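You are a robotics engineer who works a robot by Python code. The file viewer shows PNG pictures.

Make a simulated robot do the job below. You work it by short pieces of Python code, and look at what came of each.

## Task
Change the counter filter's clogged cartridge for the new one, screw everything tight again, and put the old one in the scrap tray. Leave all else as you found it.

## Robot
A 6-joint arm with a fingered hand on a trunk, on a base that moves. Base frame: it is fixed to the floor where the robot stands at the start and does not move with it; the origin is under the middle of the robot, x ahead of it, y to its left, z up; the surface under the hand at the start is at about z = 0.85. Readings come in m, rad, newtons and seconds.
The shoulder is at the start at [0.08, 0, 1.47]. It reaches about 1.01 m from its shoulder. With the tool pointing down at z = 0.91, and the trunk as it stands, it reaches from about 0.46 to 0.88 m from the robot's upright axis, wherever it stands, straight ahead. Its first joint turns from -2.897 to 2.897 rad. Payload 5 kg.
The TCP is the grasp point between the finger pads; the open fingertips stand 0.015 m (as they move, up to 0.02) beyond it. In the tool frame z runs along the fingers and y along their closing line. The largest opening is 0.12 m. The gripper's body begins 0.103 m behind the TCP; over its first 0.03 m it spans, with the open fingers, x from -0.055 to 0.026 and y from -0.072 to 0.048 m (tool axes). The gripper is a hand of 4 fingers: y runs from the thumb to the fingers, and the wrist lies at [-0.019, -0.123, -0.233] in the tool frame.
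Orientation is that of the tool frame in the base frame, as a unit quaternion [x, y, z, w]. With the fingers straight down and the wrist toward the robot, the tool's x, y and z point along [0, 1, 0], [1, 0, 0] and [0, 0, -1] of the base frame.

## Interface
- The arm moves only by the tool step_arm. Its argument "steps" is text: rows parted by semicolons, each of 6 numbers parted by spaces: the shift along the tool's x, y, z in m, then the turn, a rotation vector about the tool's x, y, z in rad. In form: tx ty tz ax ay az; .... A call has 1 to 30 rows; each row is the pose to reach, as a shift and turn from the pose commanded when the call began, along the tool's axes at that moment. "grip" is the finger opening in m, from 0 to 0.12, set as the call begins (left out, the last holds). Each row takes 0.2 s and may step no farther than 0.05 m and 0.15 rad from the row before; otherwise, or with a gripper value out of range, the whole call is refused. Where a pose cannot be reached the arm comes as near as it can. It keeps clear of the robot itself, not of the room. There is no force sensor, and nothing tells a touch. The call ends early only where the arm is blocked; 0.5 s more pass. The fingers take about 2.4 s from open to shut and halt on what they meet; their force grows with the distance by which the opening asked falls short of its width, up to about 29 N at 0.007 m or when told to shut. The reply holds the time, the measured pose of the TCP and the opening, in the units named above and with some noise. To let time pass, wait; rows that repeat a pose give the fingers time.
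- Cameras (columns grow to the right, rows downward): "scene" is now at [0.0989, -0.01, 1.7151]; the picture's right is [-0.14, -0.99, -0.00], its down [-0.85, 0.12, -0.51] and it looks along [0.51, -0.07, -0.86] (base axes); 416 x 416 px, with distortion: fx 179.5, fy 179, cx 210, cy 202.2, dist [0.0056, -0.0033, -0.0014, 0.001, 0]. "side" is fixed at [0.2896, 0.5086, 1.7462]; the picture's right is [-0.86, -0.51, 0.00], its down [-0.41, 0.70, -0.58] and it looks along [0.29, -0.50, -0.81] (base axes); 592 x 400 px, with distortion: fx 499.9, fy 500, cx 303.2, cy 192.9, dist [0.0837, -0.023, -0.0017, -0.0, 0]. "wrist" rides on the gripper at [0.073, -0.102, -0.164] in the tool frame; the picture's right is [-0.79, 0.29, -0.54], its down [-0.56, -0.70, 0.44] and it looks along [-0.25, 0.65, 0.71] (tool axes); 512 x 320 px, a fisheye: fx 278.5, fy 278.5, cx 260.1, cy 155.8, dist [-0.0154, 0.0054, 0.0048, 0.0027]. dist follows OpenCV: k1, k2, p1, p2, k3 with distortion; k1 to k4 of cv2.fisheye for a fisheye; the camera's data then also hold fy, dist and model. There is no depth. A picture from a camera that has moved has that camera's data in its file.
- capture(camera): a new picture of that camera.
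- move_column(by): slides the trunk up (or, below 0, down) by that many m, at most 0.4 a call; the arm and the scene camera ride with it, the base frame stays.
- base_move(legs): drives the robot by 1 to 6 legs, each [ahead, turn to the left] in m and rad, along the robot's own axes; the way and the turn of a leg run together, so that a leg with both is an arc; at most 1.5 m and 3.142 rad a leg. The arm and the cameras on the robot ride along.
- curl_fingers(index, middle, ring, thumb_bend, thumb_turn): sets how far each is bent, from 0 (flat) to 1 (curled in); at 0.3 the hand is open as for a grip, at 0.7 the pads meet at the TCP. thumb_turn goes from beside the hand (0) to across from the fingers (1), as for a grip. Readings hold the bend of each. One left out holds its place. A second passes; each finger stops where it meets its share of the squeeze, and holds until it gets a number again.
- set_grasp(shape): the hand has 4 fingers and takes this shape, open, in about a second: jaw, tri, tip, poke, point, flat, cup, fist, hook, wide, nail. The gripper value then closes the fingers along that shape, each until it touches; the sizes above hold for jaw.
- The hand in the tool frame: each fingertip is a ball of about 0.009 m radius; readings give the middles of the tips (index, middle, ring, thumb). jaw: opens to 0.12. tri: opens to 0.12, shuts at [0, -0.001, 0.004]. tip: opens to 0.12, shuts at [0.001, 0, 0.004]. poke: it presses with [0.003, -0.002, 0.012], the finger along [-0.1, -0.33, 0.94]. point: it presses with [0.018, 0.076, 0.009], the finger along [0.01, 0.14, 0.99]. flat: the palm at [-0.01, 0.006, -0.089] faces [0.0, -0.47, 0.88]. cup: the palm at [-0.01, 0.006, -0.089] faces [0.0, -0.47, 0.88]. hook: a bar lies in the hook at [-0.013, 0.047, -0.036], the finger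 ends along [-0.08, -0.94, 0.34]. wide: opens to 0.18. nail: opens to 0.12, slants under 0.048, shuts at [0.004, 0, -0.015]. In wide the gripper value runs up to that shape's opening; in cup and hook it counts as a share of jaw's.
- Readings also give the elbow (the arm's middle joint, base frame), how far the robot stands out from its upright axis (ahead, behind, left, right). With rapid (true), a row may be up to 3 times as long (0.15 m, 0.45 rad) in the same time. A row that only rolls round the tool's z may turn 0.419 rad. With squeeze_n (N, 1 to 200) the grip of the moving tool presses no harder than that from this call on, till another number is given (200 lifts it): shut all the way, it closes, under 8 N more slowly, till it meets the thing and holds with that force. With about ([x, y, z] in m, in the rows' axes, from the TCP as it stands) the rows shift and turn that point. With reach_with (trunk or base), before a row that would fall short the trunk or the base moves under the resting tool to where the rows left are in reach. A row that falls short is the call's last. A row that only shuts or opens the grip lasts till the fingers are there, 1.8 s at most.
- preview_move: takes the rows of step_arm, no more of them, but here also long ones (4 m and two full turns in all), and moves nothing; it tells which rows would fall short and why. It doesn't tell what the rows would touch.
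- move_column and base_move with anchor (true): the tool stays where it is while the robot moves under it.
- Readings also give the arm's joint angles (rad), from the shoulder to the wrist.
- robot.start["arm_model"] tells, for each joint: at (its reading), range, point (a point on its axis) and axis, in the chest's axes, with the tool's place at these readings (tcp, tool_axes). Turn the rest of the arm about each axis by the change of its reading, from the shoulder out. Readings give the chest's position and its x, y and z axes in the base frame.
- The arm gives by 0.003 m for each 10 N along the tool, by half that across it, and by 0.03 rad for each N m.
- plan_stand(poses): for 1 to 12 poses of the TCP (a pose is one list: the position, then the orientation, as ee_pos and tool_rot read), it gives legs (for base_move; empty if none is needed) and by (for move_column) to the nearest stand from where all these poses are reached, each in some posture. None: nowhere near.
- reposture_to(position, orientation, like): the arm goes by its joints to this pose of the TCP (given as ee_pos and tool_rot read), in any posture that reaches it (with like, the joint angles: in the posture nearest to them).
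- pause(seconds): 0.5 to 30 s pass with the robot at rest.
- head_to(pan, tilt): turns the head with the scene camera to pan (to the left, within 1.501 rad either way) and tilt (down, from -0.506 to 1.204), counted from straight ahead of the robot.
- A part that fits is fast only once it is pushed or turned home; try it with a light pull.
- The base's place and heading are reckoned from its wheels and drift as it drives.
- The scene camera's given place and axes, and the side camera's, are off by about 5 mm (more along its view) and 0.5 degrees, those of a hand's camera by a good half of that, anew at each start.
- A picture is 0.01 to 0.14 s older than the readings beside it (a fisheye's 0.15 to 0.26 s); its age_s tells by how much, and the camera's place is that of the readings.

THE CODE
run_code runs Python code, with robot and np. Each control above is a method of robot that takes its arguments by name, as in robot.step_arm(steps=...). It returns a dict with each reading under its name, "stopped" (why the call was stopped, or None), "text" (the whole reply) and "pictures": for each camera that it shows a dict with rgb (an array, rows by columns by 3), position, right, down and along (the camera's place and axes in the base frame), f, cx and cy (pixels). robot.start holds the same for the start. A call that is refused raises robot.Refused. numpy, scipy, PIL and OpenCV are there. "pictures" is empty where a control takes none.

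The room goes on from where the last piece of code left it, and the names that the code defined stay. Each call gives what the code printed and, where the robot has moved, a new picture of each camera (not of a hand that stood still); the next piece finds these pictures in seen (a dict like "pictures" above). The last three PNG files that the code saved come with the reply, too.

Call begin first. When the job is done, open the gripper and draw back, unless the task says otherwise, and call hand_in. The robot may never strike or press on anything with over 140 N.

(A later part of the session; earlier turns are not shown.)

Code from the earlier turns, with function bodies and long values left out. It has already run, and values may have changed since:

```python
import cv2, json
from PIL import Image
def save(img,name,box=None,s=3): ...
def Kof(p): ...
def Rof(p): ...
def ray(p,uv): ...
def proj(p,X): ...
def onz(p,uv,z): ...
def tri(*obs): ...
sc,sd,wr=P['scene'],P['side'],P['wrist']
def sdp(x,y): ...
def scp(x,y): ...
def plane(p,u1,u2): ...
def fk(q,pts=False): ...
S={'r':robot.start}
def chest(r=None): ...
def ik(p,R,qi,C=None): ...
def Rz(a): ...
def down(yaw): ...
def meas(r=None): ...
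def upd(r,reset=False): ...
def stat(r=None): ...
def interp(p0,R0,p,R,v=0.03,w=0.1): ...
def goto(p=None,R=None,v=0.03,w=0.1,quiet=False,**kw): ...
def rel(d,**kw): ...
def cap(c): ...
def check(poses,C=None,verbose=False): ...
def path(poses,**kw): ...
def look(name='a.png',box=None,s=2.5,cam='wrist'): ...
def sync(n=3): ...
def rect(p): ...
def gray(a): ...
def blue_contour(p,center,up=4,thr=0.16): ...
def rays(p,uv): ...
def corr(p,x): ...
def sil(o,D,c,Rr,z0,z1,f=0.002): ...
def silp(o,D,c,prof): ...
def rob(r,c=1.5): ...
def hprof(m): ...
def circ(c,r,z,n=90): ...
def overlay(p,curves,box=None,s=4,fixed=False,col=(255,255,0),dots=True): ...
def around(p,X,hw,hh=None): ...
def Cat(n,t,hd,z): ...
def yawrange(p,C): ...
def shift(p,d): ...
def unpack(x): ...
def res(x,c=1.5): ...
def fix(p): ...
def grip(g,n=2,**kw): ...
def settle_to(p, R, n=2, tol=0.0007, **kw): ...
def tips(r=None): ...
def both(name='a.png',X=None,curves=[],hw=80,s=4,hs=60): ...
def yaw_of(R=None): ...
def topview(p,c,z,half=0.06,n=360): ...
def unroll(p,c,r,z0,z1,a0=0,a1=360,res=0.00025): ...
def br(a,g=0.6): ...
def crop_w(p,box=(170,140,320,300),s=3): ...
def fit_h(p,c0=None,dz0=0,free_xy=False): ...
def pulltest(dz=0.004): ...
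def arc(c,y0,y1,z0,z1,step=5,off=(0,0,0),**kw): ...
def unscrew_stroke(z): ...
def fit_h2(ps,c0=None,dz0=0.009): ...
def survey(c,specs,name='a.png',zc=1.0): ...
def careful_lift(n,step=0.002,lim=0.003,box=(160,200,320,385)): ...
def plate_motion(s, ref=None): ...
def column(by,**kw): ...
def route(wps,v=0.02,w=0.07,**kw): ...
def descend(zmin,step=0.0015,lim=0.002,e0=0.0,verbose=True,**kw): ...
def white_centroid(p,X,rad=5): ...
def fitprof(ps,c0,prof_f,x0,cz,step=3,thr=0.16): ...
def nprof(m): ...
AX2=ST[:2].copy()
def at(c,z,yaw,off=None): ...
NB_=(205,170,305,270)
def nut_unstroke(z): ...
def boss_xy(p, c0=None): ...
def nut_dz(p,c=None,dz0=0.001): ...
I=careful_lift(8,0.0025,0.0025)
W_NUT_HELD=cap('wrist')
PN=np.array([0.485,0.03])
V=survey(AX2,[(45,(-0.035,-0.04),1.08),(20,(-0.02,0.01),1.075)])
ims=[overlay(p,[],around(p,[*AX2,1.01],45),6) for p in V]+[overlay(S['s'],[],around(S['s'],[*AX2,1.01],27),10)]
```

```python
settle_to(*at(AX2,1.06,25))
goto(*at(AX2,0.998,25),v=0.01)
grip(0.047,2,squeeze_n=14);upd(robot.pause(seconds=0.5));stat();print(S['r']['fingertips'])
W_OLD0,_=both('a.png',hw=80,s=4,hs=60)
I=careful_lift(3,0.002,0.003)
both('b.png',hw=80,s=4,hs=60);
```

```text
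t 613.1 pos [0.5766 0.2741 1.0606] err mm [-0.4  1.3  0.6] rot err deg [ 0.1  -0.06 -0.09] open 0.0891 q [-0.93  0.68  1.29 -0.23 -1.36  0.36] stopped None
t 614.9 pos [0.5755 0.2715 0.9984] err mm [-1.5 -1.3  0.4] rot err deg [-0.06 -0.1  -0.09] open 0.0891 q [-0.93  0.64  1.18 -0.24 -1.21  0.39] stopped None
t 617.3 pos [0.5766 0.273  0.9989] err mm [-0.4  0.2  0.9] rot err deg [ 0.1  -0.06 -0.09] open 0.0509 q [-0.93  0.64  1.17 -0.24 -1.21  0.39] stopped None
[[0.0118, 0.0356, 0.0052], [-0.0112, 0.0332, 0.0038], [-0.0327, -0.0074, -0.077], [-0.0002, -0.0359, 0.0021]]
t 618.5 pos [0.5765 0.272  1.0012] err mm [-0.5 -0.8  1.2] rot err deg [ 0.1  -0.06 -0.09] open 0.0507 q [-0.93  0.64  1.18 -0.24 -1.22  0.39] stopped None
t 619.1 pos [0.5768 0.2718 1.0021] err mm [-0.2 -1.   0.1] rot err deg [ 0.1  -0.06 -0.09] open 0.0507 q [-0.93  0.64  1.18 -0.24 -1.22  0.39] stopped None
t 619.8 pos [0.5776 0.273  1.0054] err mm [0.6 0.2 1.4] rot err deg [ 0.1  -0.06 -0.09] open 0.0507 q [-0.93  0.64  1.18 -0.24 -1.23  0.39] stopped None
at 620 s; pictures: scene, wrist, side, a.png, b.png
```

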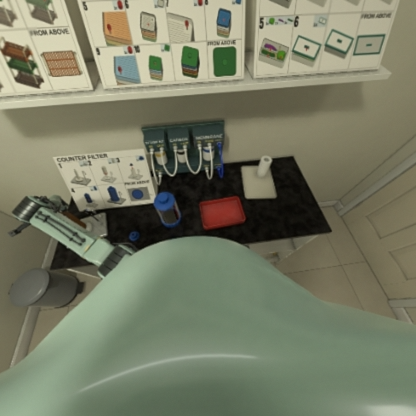

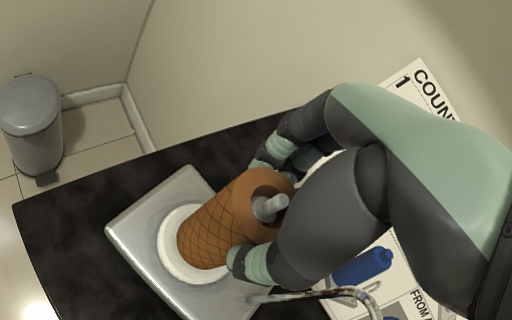

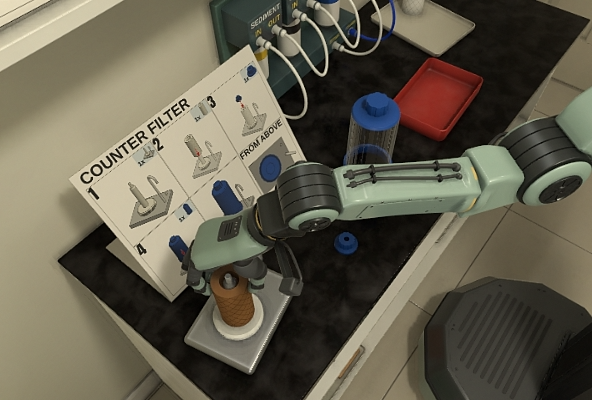

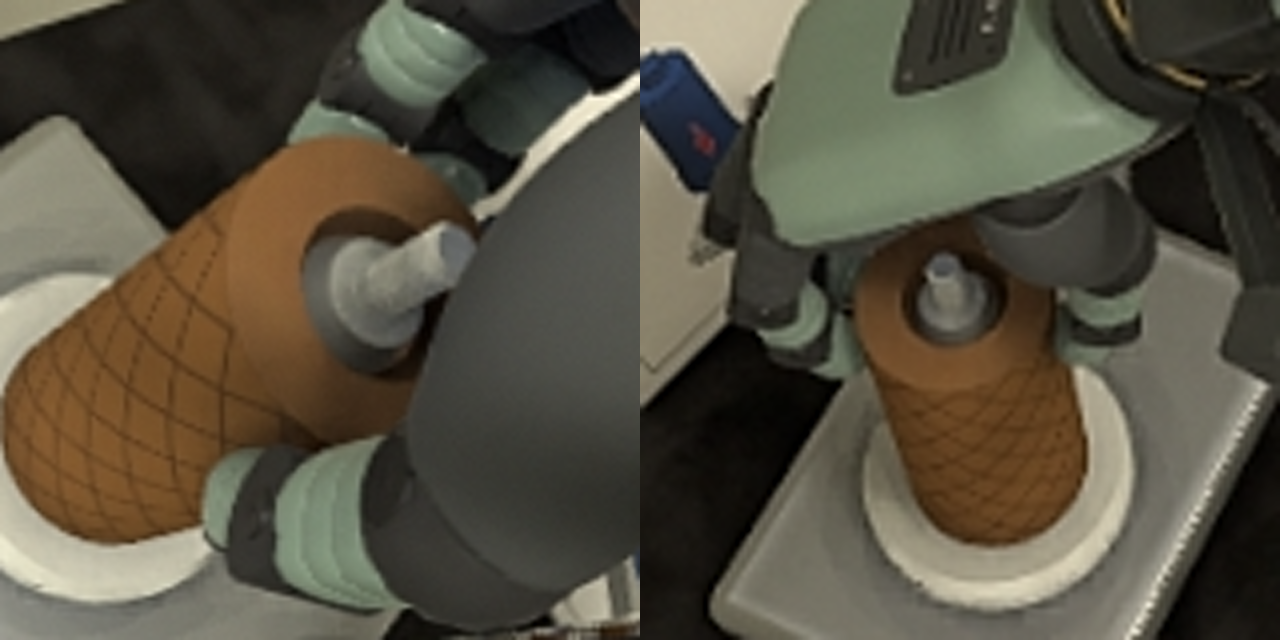

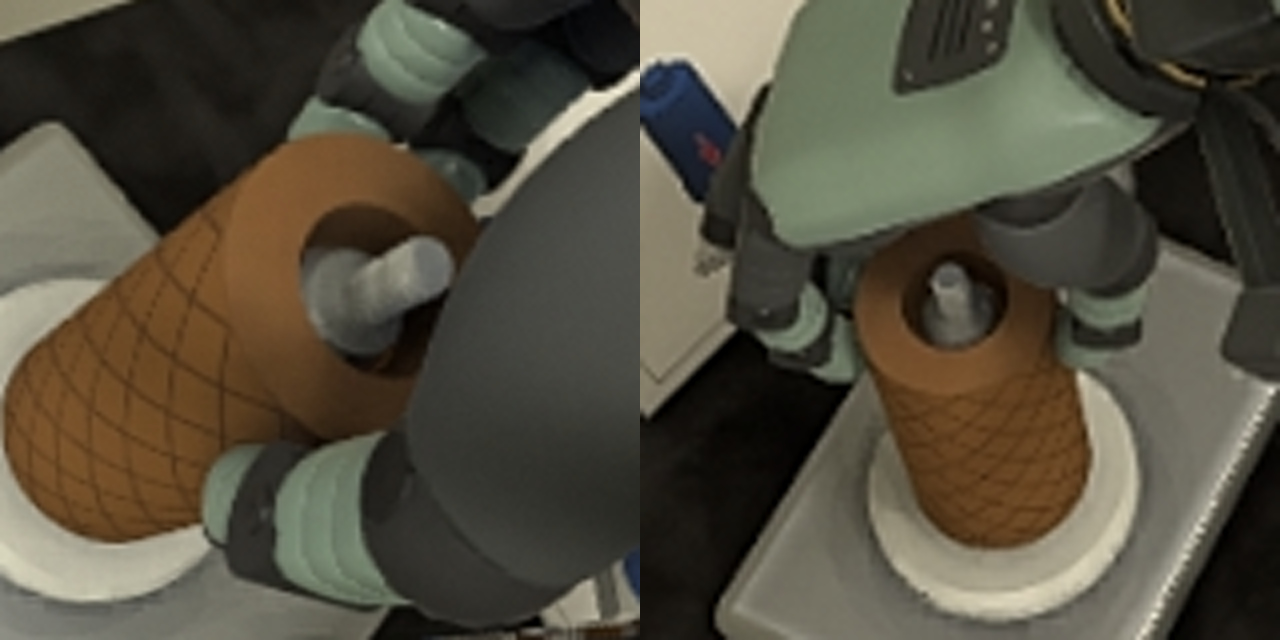

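```python
for z in (1.02,1.05,1.08,1.11,1.14,1.18):
    goto(*at(AX2,z,25),v=0.006)
    if meas()[0][2]-z<-0.003 or S['r']['opening']<0.0485: print('STOP');break
W_OLD1,S_OLD1=both('a.png',X=[*AX2,1.06],hw=100,s=3.5,hs=90)
print(plate_motion(S_OLD1))
```

```text
t 621.3 pos [0.577  0.2737 1.0215] err mm [-0.   0.9  1.5] rot err deg [ 0.1  -0.06 -0.09] open 0.0515 q [-0.93  0.65  1.22 -0.24 -1.27  0.38] stopped None
t 622.8 pos [0.5767 0.2718 1.0513] err mm [-0.3 -1.   1.3] rot err deg [ 0.13 -0.22 -0.09] open 0.0515 q [-0.93  0.67  1.28 -0.23 -1.34  0.36] stopped None
t 624.3 pos [0.577  0.2734 1.0809] err mm [-0.   0.6  0.9] rot err deg [ 0.04 -0.16 -0.09] open 0.0512 q [-0.93  0.69  1.32 -0.23 -1.41  0.35] stopped None
t 626.0 pos [0.5769 0.2726 1.112 ] err mm [-0.1 -0.2  2. ] rot err deg [ 0.04 -0.16 -0.09] open 0.0512 q [-0.93  0.72  1.36 -0.22 -1.48  0.33] stopped None
t 627.3 pos [0.5775 0.2722 1.1411] err mm [ 0.5 -0.6  1.1] rot err deg [ 0.04 -0.16 -0.09] open 0.0512 q [-0.93  0.76  1.39 -0.22 -1.53  0.32] stopped None
t 629.1 pos [0.5779 0.2736 1.1797] err mm [ 0.9  0.8 -0.3] rot err deg [-0.06 -0.1  -0.09] open 0.0512 q [-0.93  0.81  1.42 -0.22 -1.61  0.3 ] stopped None
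[-0.1  0.   0.1]
at 630 s; pictures: scene, wrist, side, a.png
```

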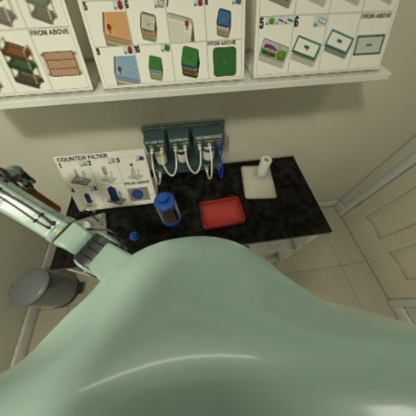

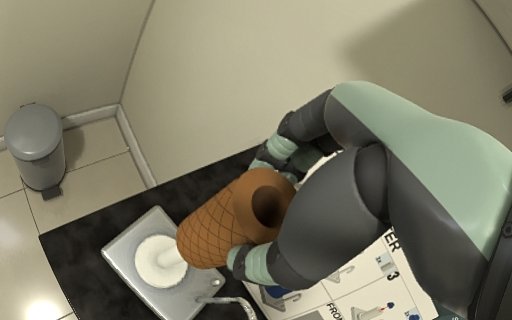

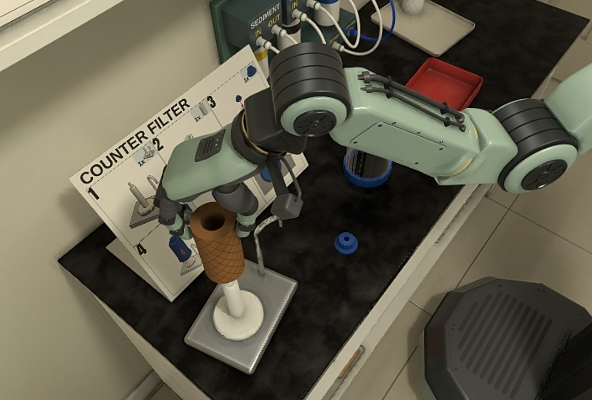

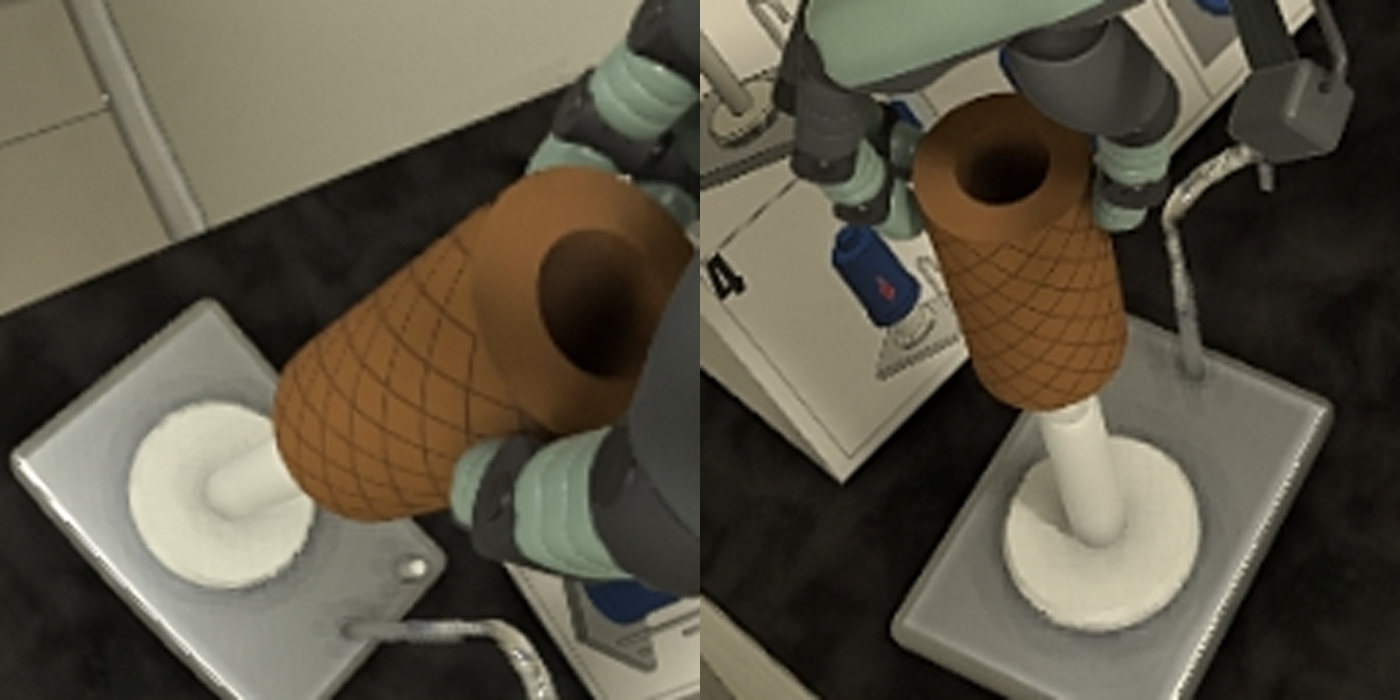

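```python
f=fix(sd);TC=np.array([onz(f,u,0.885) for u in [(388,105),(432,57),(483,79),(440,133)]]);print(TC,TC.mean(0))
PT_=TC.mean(0)[:2]
column(0.06,anchor=True)
def plan(wps,v=0.03,w=0.1):
    ps=[];p0,R0=S['p'],S['R']
    for p,R in wps:
        p=np.array(p,float);R=down(R) if np.isscalar(R) else R
        ps+=interp(p0,R0,p,R,v,w);p0,R0=p,R
    return check(ps,verbose=True)
for zz in (1.2,1.21,1.22):
    wps=[([0.57,0.15,zz],25),([0.57,-0.05,zz],15),([0.56,-0.25,zz],0),([0.53,-0.37,1.17],-15),([*PT_,1.10],-25),([*PT_,0.99],-25)]
    print(zz,plan(wps))
```

```text
[[ 0.5709 -0.3448  0.885 ]
 [ 0.5477 -0.5596  0.885 ]
 [ 0.4067 -0.544   0.885 ]
 [ 0.4295 -0.3224  0.885 ]] [ 0.4887 -0.4427  0.885 ]
column None [-0.0272, -0.232, 1.5488] [0.5772, 0.2728, 1.1794] 0.0512
ik err 0.0 margin 0.108 q [ 0.37 -0.03  1.96  0.03 -1.28 -0.05] elbow [ 0.075 -0.254  1.141] wrist [ 0.369 -0.408  1.223]
1.2 True
ik err 0.0 margin 0.078 q [ 0.37 -0.03  1.96  0.03 -1.28 -0.05] elbow [ 0.075 -0.254  1.141] wrist [ 0.369 -0.408  1.223]
1.21 True
ik err 0.0 margin 0.048 q [ 0.37 -0.03  1.96  0.03 -1.28 -0.05] elbow [ 0.075 -0.254  1.141] wrist [ 0.369 -0.408  1.223]
1.22 True
at 631 s; pictures: scene, wrist, side
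```

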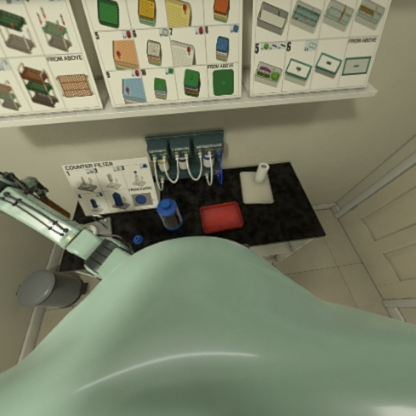

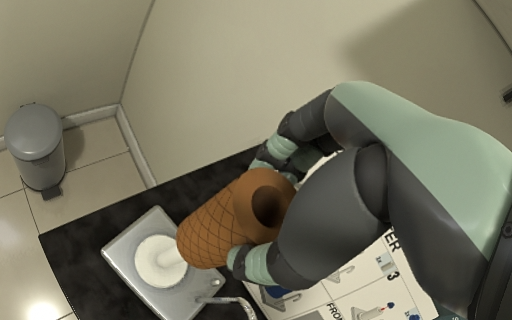

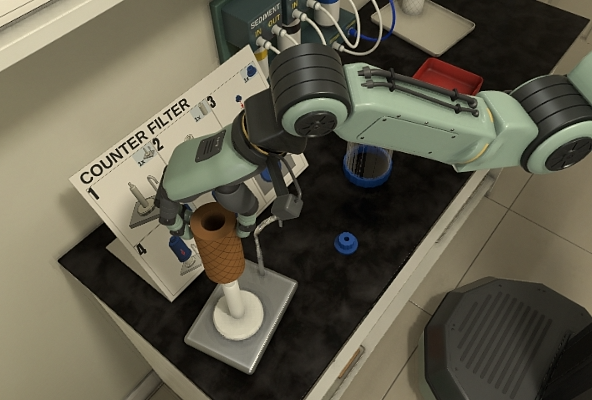

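```python
zz=1.21
route([([*AX2,zz],25),([0.57,0.15,zz],25),([0.57,-0.05,zz],15),([0.56,-0.25,zz],0),([0.53,-0.37,1.18],-15),([*PT_,1.10],-25),([*PT_,0.99],-25)],v=0.02)
both('a.png',X=[*PT_,0.92],hw=110,s=3.2,hs=70)
goto([*PT_,0.976],v=0.005)
ok=descend(0.955,step=0.0015,lim=0.0022);stat()
both('b.png',X=[*PT_,0.92],hw=110,s=3.2,hs=70);
```

```text
t 641.8 pos [ 0.4915 -0.4434  0.9921] err mm [ 2.8 -0.7  2.1] rot err deg [-0.18  0.29  0.19] open 0.0509 q [ 0.36 -0.02  1.96  0.02 -1.3  -0.04] stopped None
t 643.1 pos [ 0.491  -0.4437  0.9774] err mm [ 2.3 -1.   1.4] rot err deg [-0.18  0.29  0.19] open 0.0509 q [ 0.36 -0.03  1.93  0.02 -1.25 -0.04] stopped None
contact [(np.float64(0.9772), np.float64(2.7))]
t 643.6 pos [ 0.4913 -0.4434  0.9772] err mm [ 2.6 -0.7  2.7] rot err deg [-0.22  0.13  0.19] open 0.0509 q [ 0.36 -0.03  1.92  0.02 -1.25 -0.04] stopped None
at 644 s; pictures: scene, wrist, side, a.png, b.png
```

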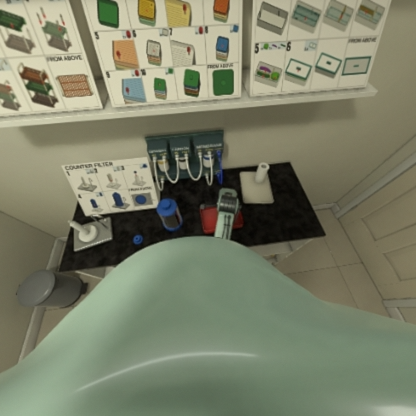

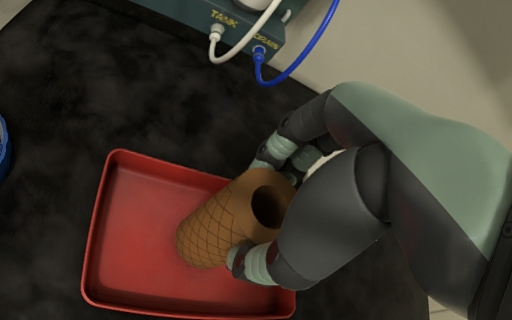

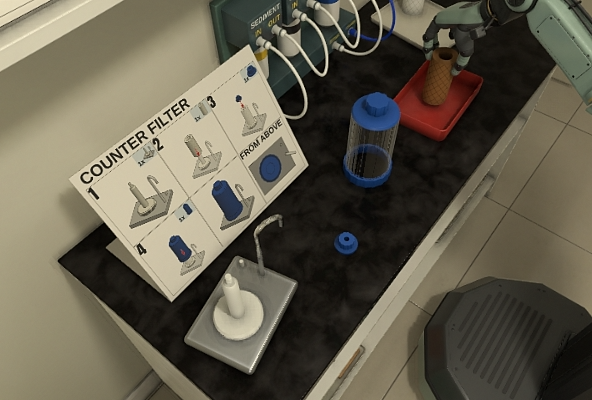

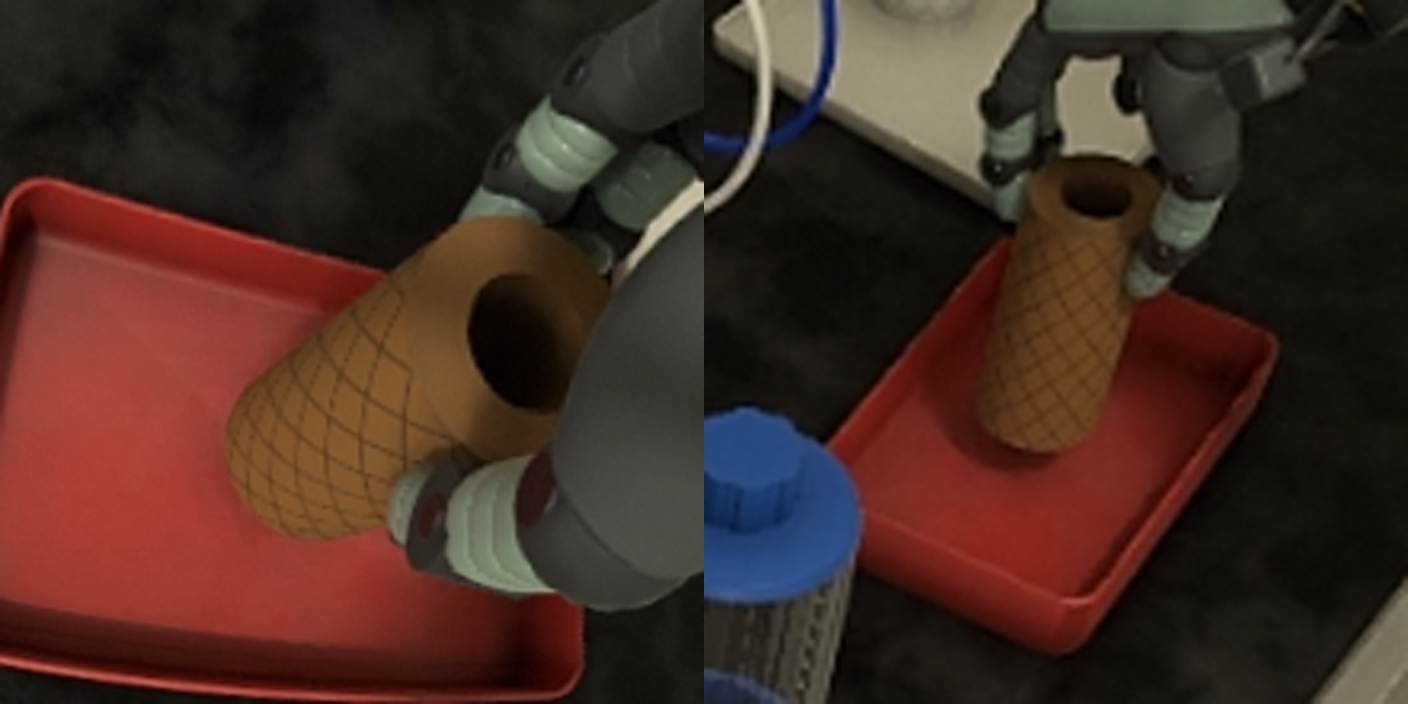

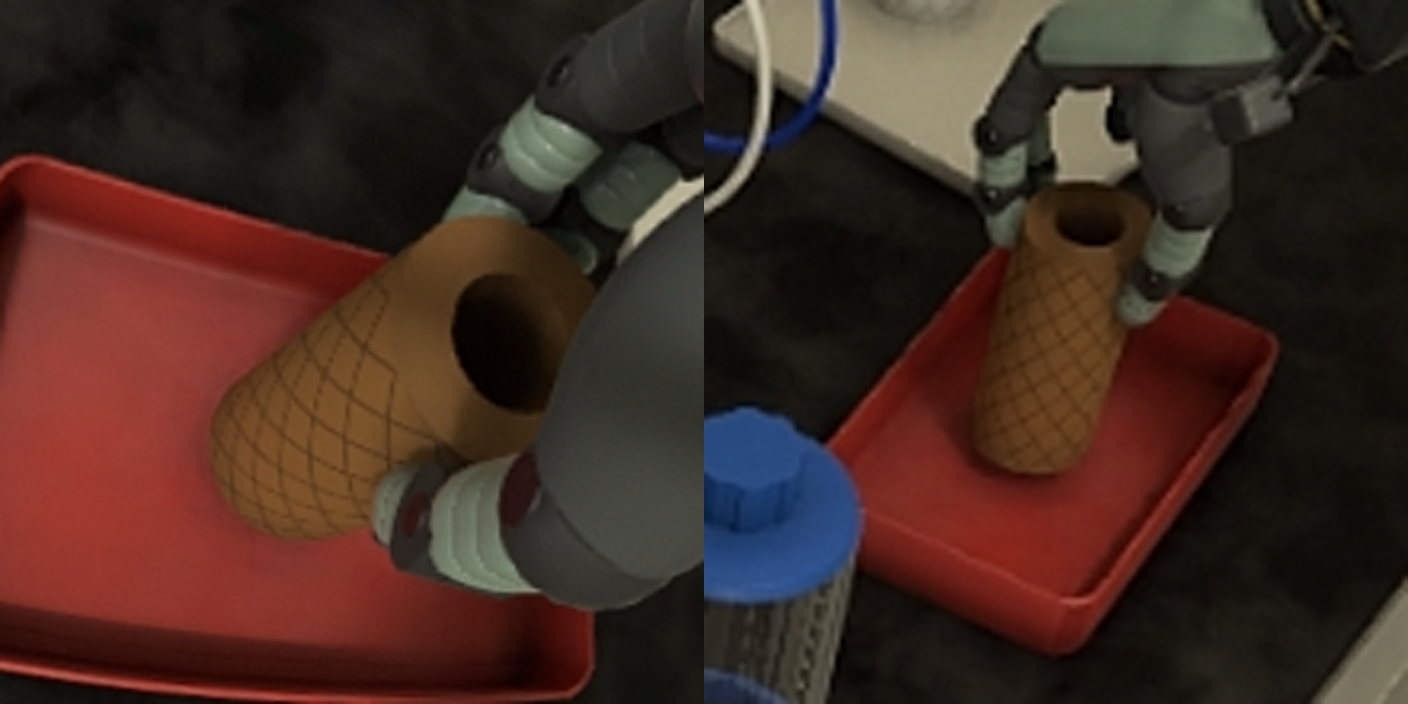

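```python
def descend(zmin,step=0.0015,lim=0.002,e0=0.0,verbose=True,**kw):
    log=[];prev=None
    while S['p'][2]-step>zmin-1e-6:
        rel([0,0,-step],v=step,quiet=True,**kw);pm=meas()[0];e=pm[2]-S['p'][2]-e0;log.append((round(float(pm[2]),4),round(float(e)*1000,1)))
        if e>lim+0.0015 or (e>lim and prev is not None and e-prev>0.5*step and prev>lim-step-0.0002):
            if verbose: print('contact',log)
            return True
        prev=e
    if verbose: print('no contact',log)
    return False
ok=descend(0.955,step=0.0015,lim=0.002,e0=0.0017);stat()
both('b.png',X=[*PT_,0.92],hw=110,s=3.2,hs=70);
```

```text
contact [(0.9749, 0.2), (0.974, 0.8), (0.9723, 0.6), (0.9707, 0.5), (0.9693, 0.6), (0.9683, 1.1), (0.9661, 0.4), (0.9647, 0.5), (0.9637, 1.0), (0.9633, 2.1)]
t 649.1 pos [ 0.4909 -0.444   0.9633] err mm [ 2.2 -1.3  3.8] rot err deg [-0.22  0.13  0.19] open 0.0509 q [ 0.36 -0.04  1.89  0.02 -1.21 -0.05] stopped None
at 650 s; pictures: scene, wrist, side, b.png
```

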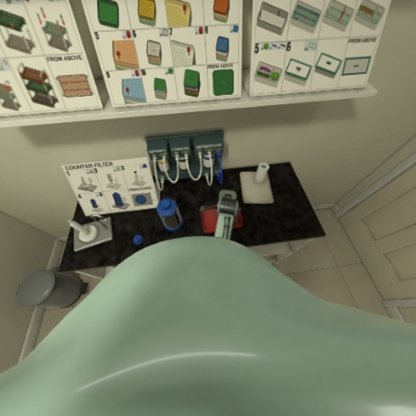

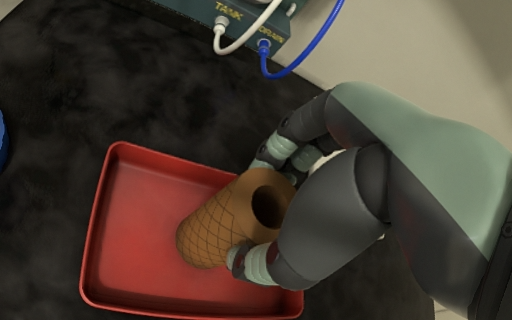

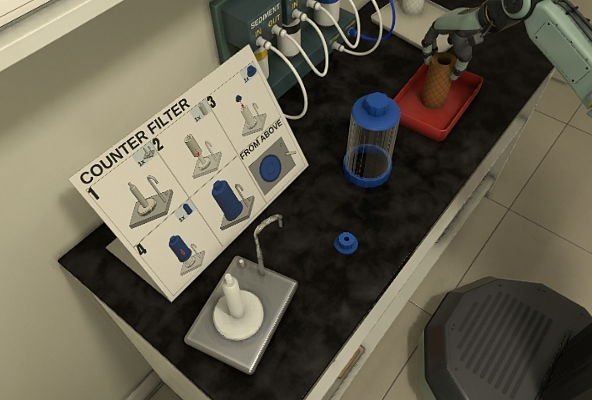

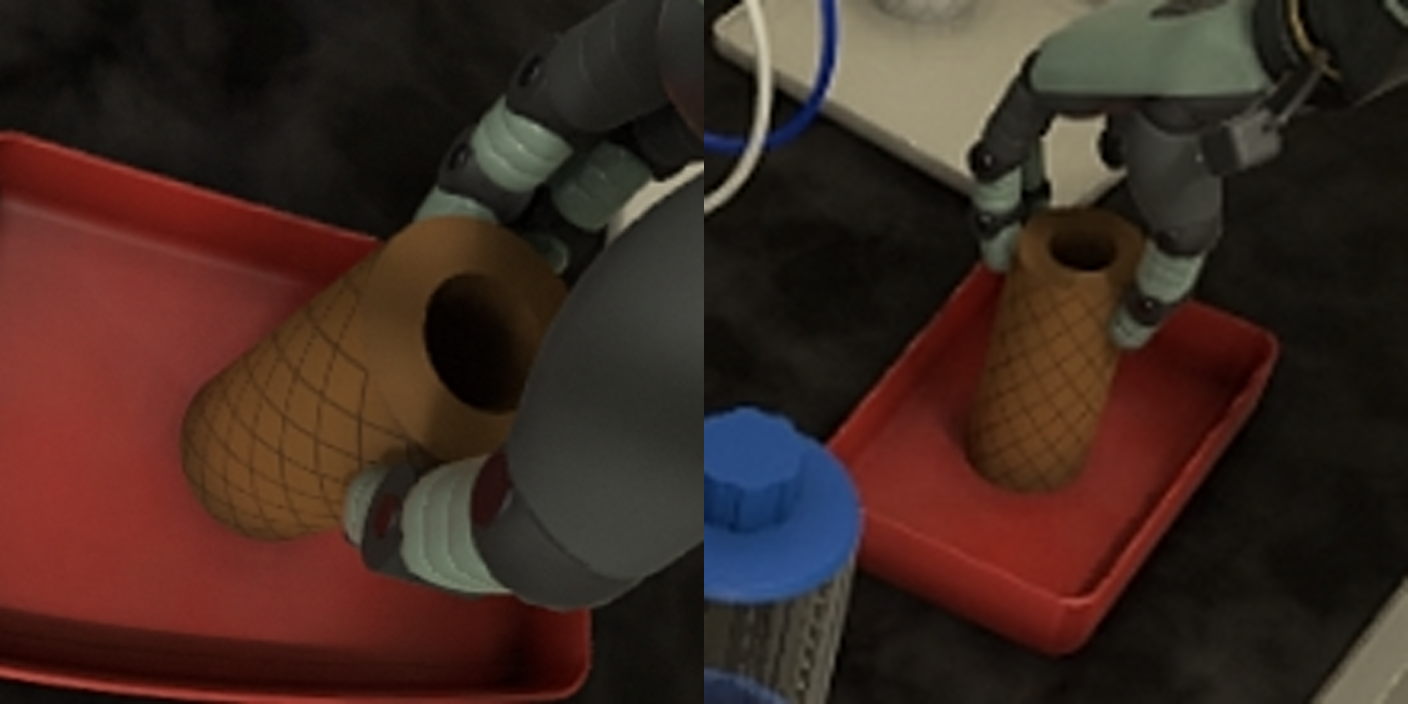

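```python
rel([0,0,-0.001],v=0.001)
assert meas()[0][2]>0.9626
rel([0,0,0.002],v=0.002,quiet=True)
grip(0.09,1);upd(robot.pause(seconds=0.5));stat()
rel([0,0,0.09],v=0.012)
both('b.png',X=[*PT_,0.92],hw=110,s=3.2,hs=70)
column(-0.15,anchor=True)
CN=np.array([0.69,-0.762])
route([([0.56,-0.62,1.07],-45)],v=0.025)
print(S['r']['elbow'])
w=look('a.png')
```

```text
t 650.3 pos [ 0.4916 -0.4438  0.9622] err mm [ 2.9 -1.1  3.7] rot err deg [-0.22  0.13  0.19] open 0.0509 q [ 0.36 -0.04  1.89  0.02 -1.2  -0.05] stopped None
Traceback (most recent call last):
  File "code59", line 3, in <module>
    assert meas()[0][2]>0.9626
           ^^^^^^^^^^^^^^^^^^^
AssertionError
at 650 s; pictures: scene, wrist, side
```

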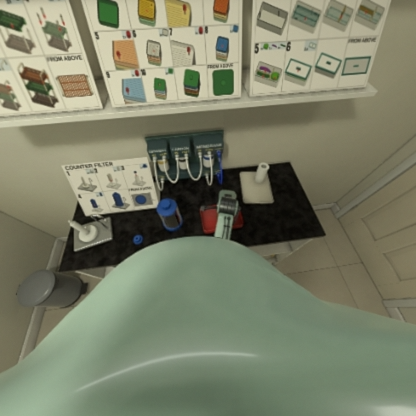

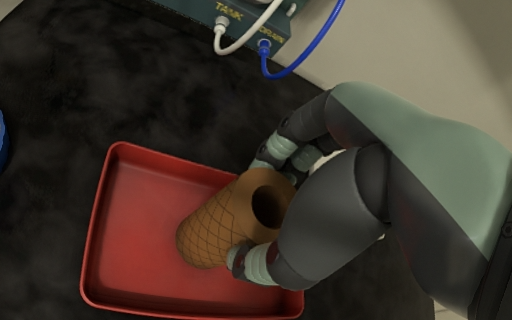

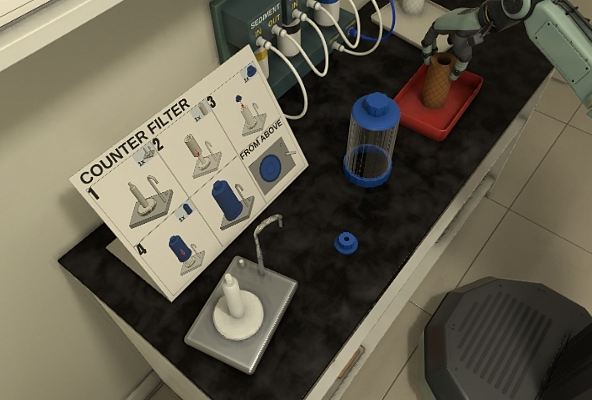

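```python
def img_shift(a,b,box):
    A=cv2.cvtColor(a['rgb'][box[1]:box[3],box[0]:box[2]],cv2.COLOR_RGB2GRAY).astype(np.float32);B=cv2.cvtColor(b['rgb'][box[1]:box[3],box[0]:box[2]],cv2.COLOR_RGB2GRAY).astype(np.float32)
    W=np.eye(2,3,dtype=np.float32);cc,W=cv2.findTransformECC(A,B,W,cv2.MOTION_TRANSLATION,(3,100,1e-6),None,3);return W[:,2].round(2)
a=S['s'];b=cap('side');print('last 1 mm',img_shift(a,b,(440,8,490,35)),'px per mm',proj(fix(a),[[*PT_,1.08],[*PT_,1.079]]))
for k in range(2):
    rel([0,0,-0.001],v=0.001);upd(robot.pause(seconds=0.5));c_=cap('side');print(img_shift(b,c_,(440,8,490,35)));b=c_
```

```text
last 1 mm [-0.18  0.23] px per mm [[456.3606  22.893 ]
 [456.2386  23.3053]]
t 650.8 pos [ 0.4916 -0.4438  0.9622] err mm [ 2.9 -1.1  4.7] rot err deg [-0.22  0.13  0.19] open 0.0509 q [ 0.36 -0.04  1.89  0.02 -1.21 -0.05] stopped None
[0.08 0.01]
t 651.8 pos [ 0.4915 -0.4439  0.962 ] err mm [ 2.8 -1.2  5.5] rot err deg [-0.22  0.13  0.19] open 0.0509 q [ 0.36 -0.04  1.88  0.02 -1.2  -0.05] stopped None
[0.06 0.05]
at 652 s; pictures: scene, wrist, side
```

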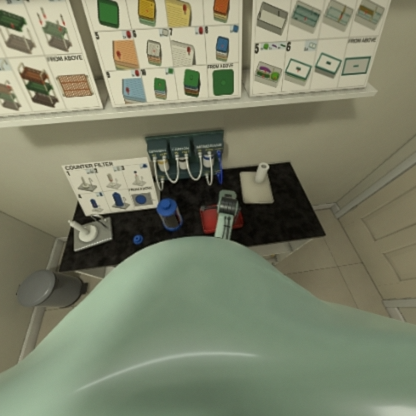

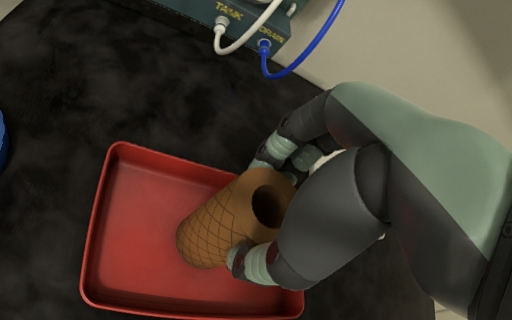

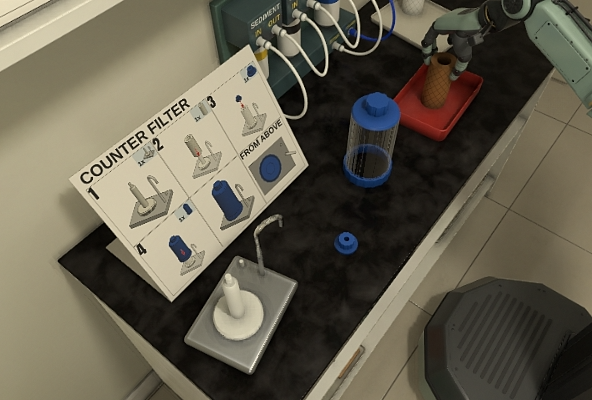

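```python
rel([0,0,0.003],v=0.003,quiet=True)
grip(0.09,1);upd(robot.pause(seconds=0.5));stat()
rel([0,0,0.10],v=0.012)
both('b.png',X=[*PT_,0.92],hw=110,s=3.2,hs=70)
CN=np.array([0.69,-0.762])
route([([0.57,-0.65,1.06],-45)],v=0.025)
column(-0.15,anchor=True)
print(S['r']['elbow'])
w=look('a.png')
```

```text
t 655.0 pos [ 0.4916 -0.444   0.962 ] err mm [ 2.9 -1.3  2.5] rot err deg [-0.22  0.13  0.19] open 0.0905 q [ 0.36 -0.04  1.89  0.02 -1.21 -0.05] stopped None
t 657.2 pos [ 0.4914 -0.4427  1.0621] err mm [ 2.7 -0.   2.6] rot err deg [-0.22  0.13  0.19] open 0.0908 q [ 0.36  0.04  2.11  0.02 -1.5  -0.04] stopped None
t 660.0 pos [ 0.5742 -0.6498  1.0619] err mm [4.2 0.2 1.9] rot err deg [0.06 0.15 0.28] open 0.0908 q [ 0.55  0.44  1.53 -0.07 -1.33  0.1 ] stopped None
column None [-0.0276, -0.2336, 1.4031] [0.5732, -0.6513, 1.0614] 0.0908
[0.2599, -0.4097, 1.0898]
at 663 s; pictures: scene, wrist, side, b.png, a.png
```

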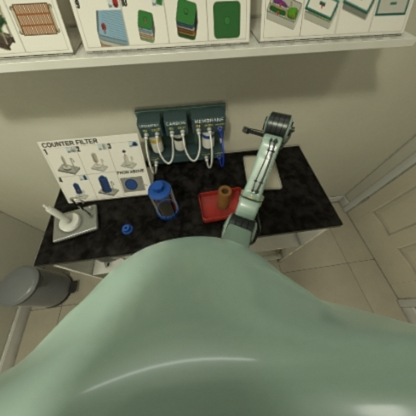

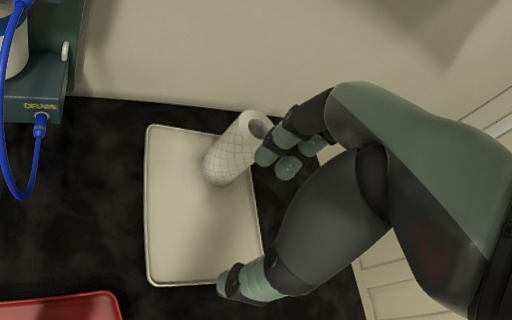

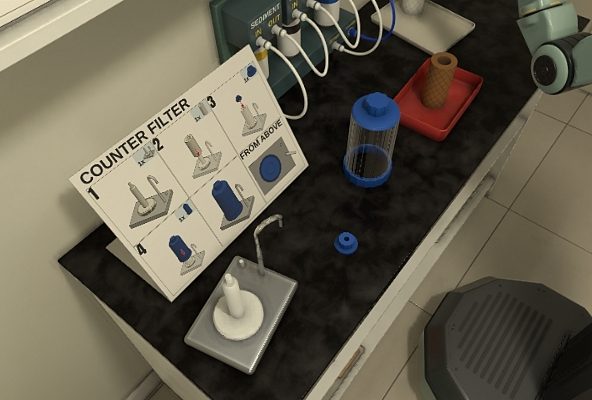

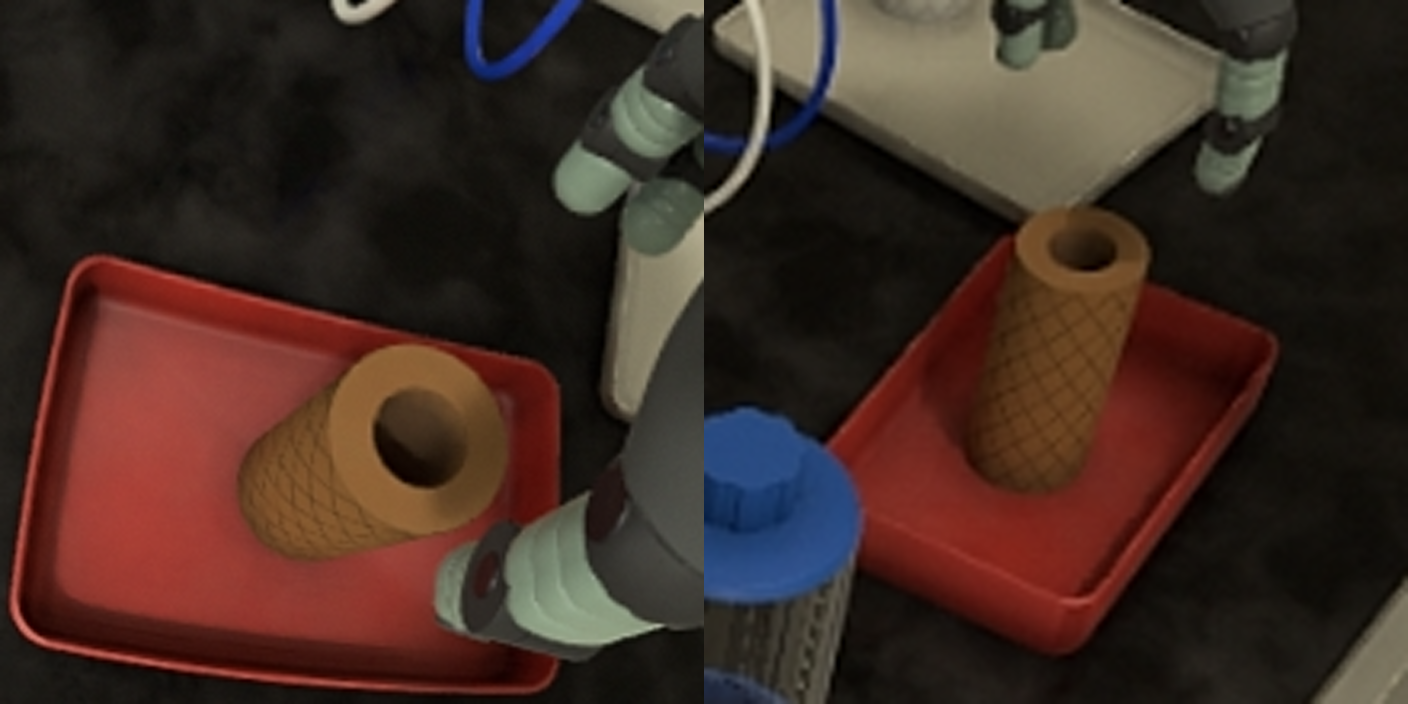

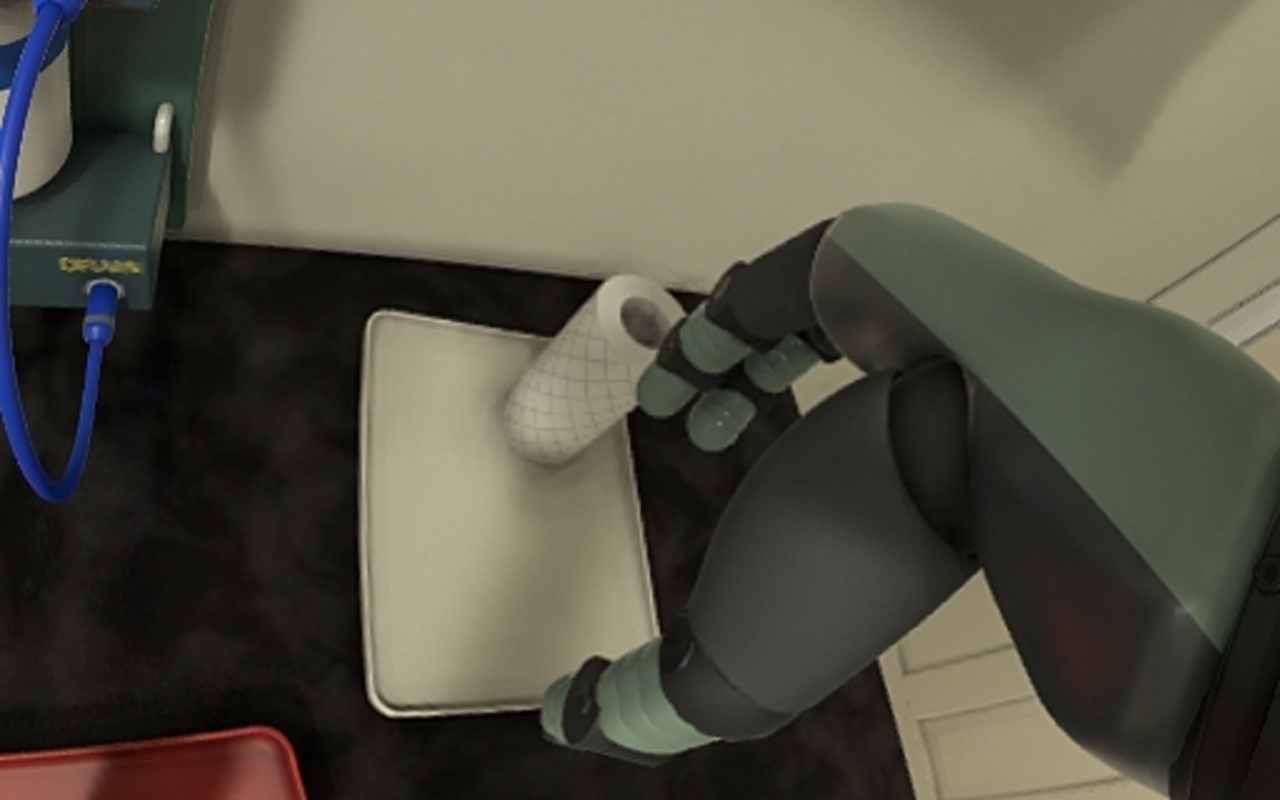

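```python
print(onz(fix(w),(649/2.5,322/2.5),0.982))
CN=onz(fix(w),(649/2.5,322/2.5),0.982)[:2]
specs=[(-70,(-0.025,-0.02),1.04),(-45,(-0.03,-0.02),1.04),(-15,(-0.025,-0.03),1.04)]
for yaw,off,z in specs:
    R=down(yaw);p=np.array([*CN,0])+R@np.array([*off,0]);p[2]=z;print(p,plan([(p,R)]))
print(plan([([*CN,1.04],-42),([*CN,0.96],-42)]))
```

```text
[ 0.6889 -0.7604  0.982 ]
ik err 0.0 margin 0.379 q [ 0.51  0.91  1.03 -0.35 -1.4   0.56] elbow [ 0.331 -0.447  1.185] wrist [ 0.598 -0.641  1.273]
[ 0.6586 -0.7501  1.04  ] True
ik err 0.0 margin 0.39 q [ 0.61  0.91  1.04 -0.03 -1.31  0.05] elbow [ 0.308 -0.473  1.183] wrist [ 0.553 -0.694  1.273]
[ 0.6536 -0.7674  1.04  ] True
ik err 0.0 margin 0.386 q [ 0.71  1.03  0.8   0.34 -1.27 -0.57] elbow [ 0.301 -0.514  1.225] wrist [ 0.53  -0.764  1.273]
[ 0.6535 -0.7767  1.04  ] True
ik err 0.0 margin 0.387 q [ 0.58  0.96  0.7  -0.02 -1.02  0.04] elbow [ 0.323 -0.472  1.201] wrist [ 0.585 -0.693  1.193]
True
at 663 s; pictures: none, as the robot has not moved
```

```python
V=survey(CN,specs)
cs=[circ(CN,0.03,0.982,40),circ(CN,0.0155,0.982,30),circ(CN,0.03,0.853,40)]
BX=[around(p,[*CN,0.94],62) for p in V]
Image.fromarray(np.hstack([overlay(p,cs,b,4) for p,b in zip(V,BX)])).save('a.png')
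```

```text
at 670 s; pictures: scene, wrist, side, a.png
```

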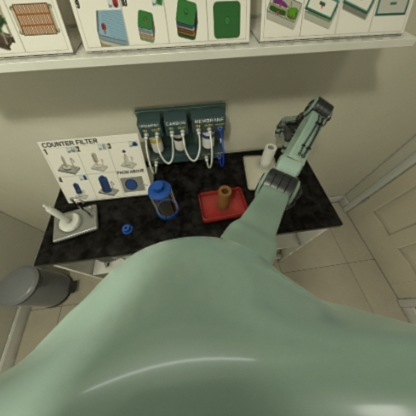

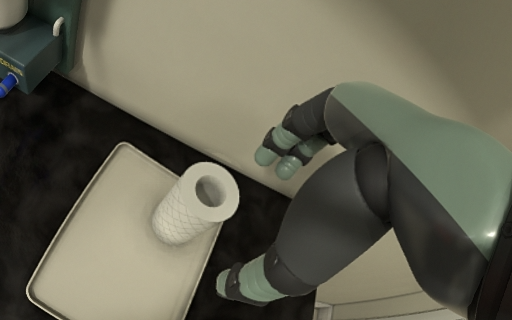

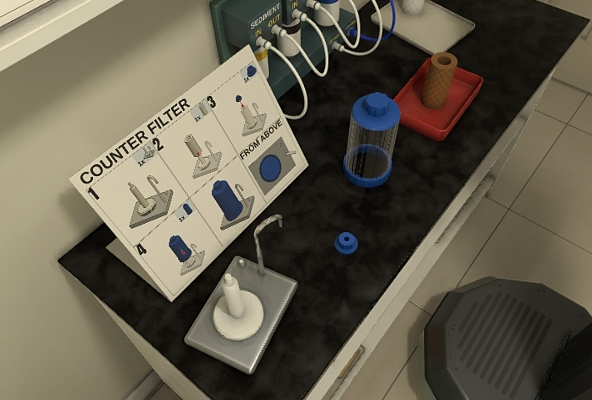

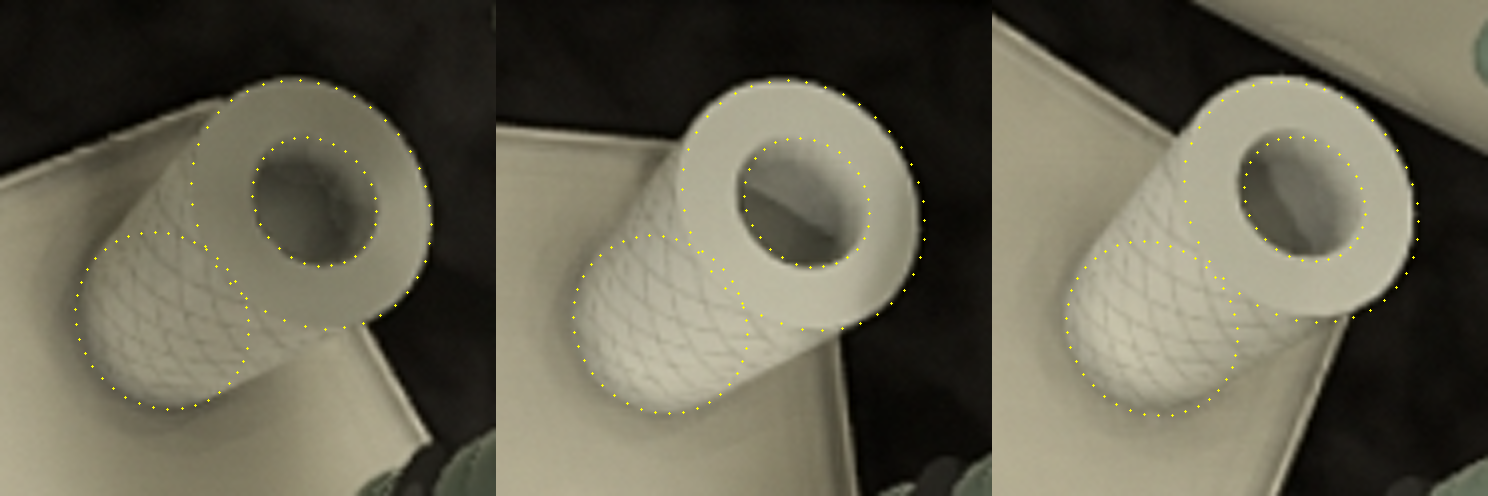

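```python
obs=[(fix(p),proj(fix(p),[*CN,0.982])[0]+np.array(d)/4) for p,d in zip(V,[(0,-1),(-4,-1),(-4,-7)])]
X,e=tri(*obs);print(X,e);print([onz(q,u,0.983) for q,u in obs])
CN=np.mean([onz(q,u,0.983)[:2] for q,u in obs],0);print(CN)
settle_to(*at(CN,1.03,-42),n=3)
goto(*at(CN,0.965,-42),v=0.01)
both('a.png',hw=80,s=4,hs=60,curves=[circ(CN,0.03,0.983,40)])
```

```text
[ 0.689  -0.7583  0.9848] [0.0005, 0.0004, 0.0002]
[array([ 0.6891, -0.76  ,  0.983 ]), array([ 0.6891, -0.7589,  0.983 ]), array([ 0.6898, -0.7587,  0.983 ])]
[ 0.6894 -0.7592]
t 672.2 pos [ 0.689  -0.7581  1.0298] err mm [ 0.4  0.4 -0.2] rot err deg [ 0.05 -0.1  -0.2 ] open 0.0908 q [ 0.58  0.97  0.88 -0.02 -1.21  0.04] stopped None
t 674.0 pos [ 0.6879 -0.7587  0.9629] err mm [-0.7 -0.2 -2.1] rot err deg [ 0.15 -0.06 -0.2 ] open 0.0908 q [ 0.58  0.95  0.73 -0.02 -1.04  0.04] stopped None
at 675 s; pictures: scene, wrist, side, a.png
```

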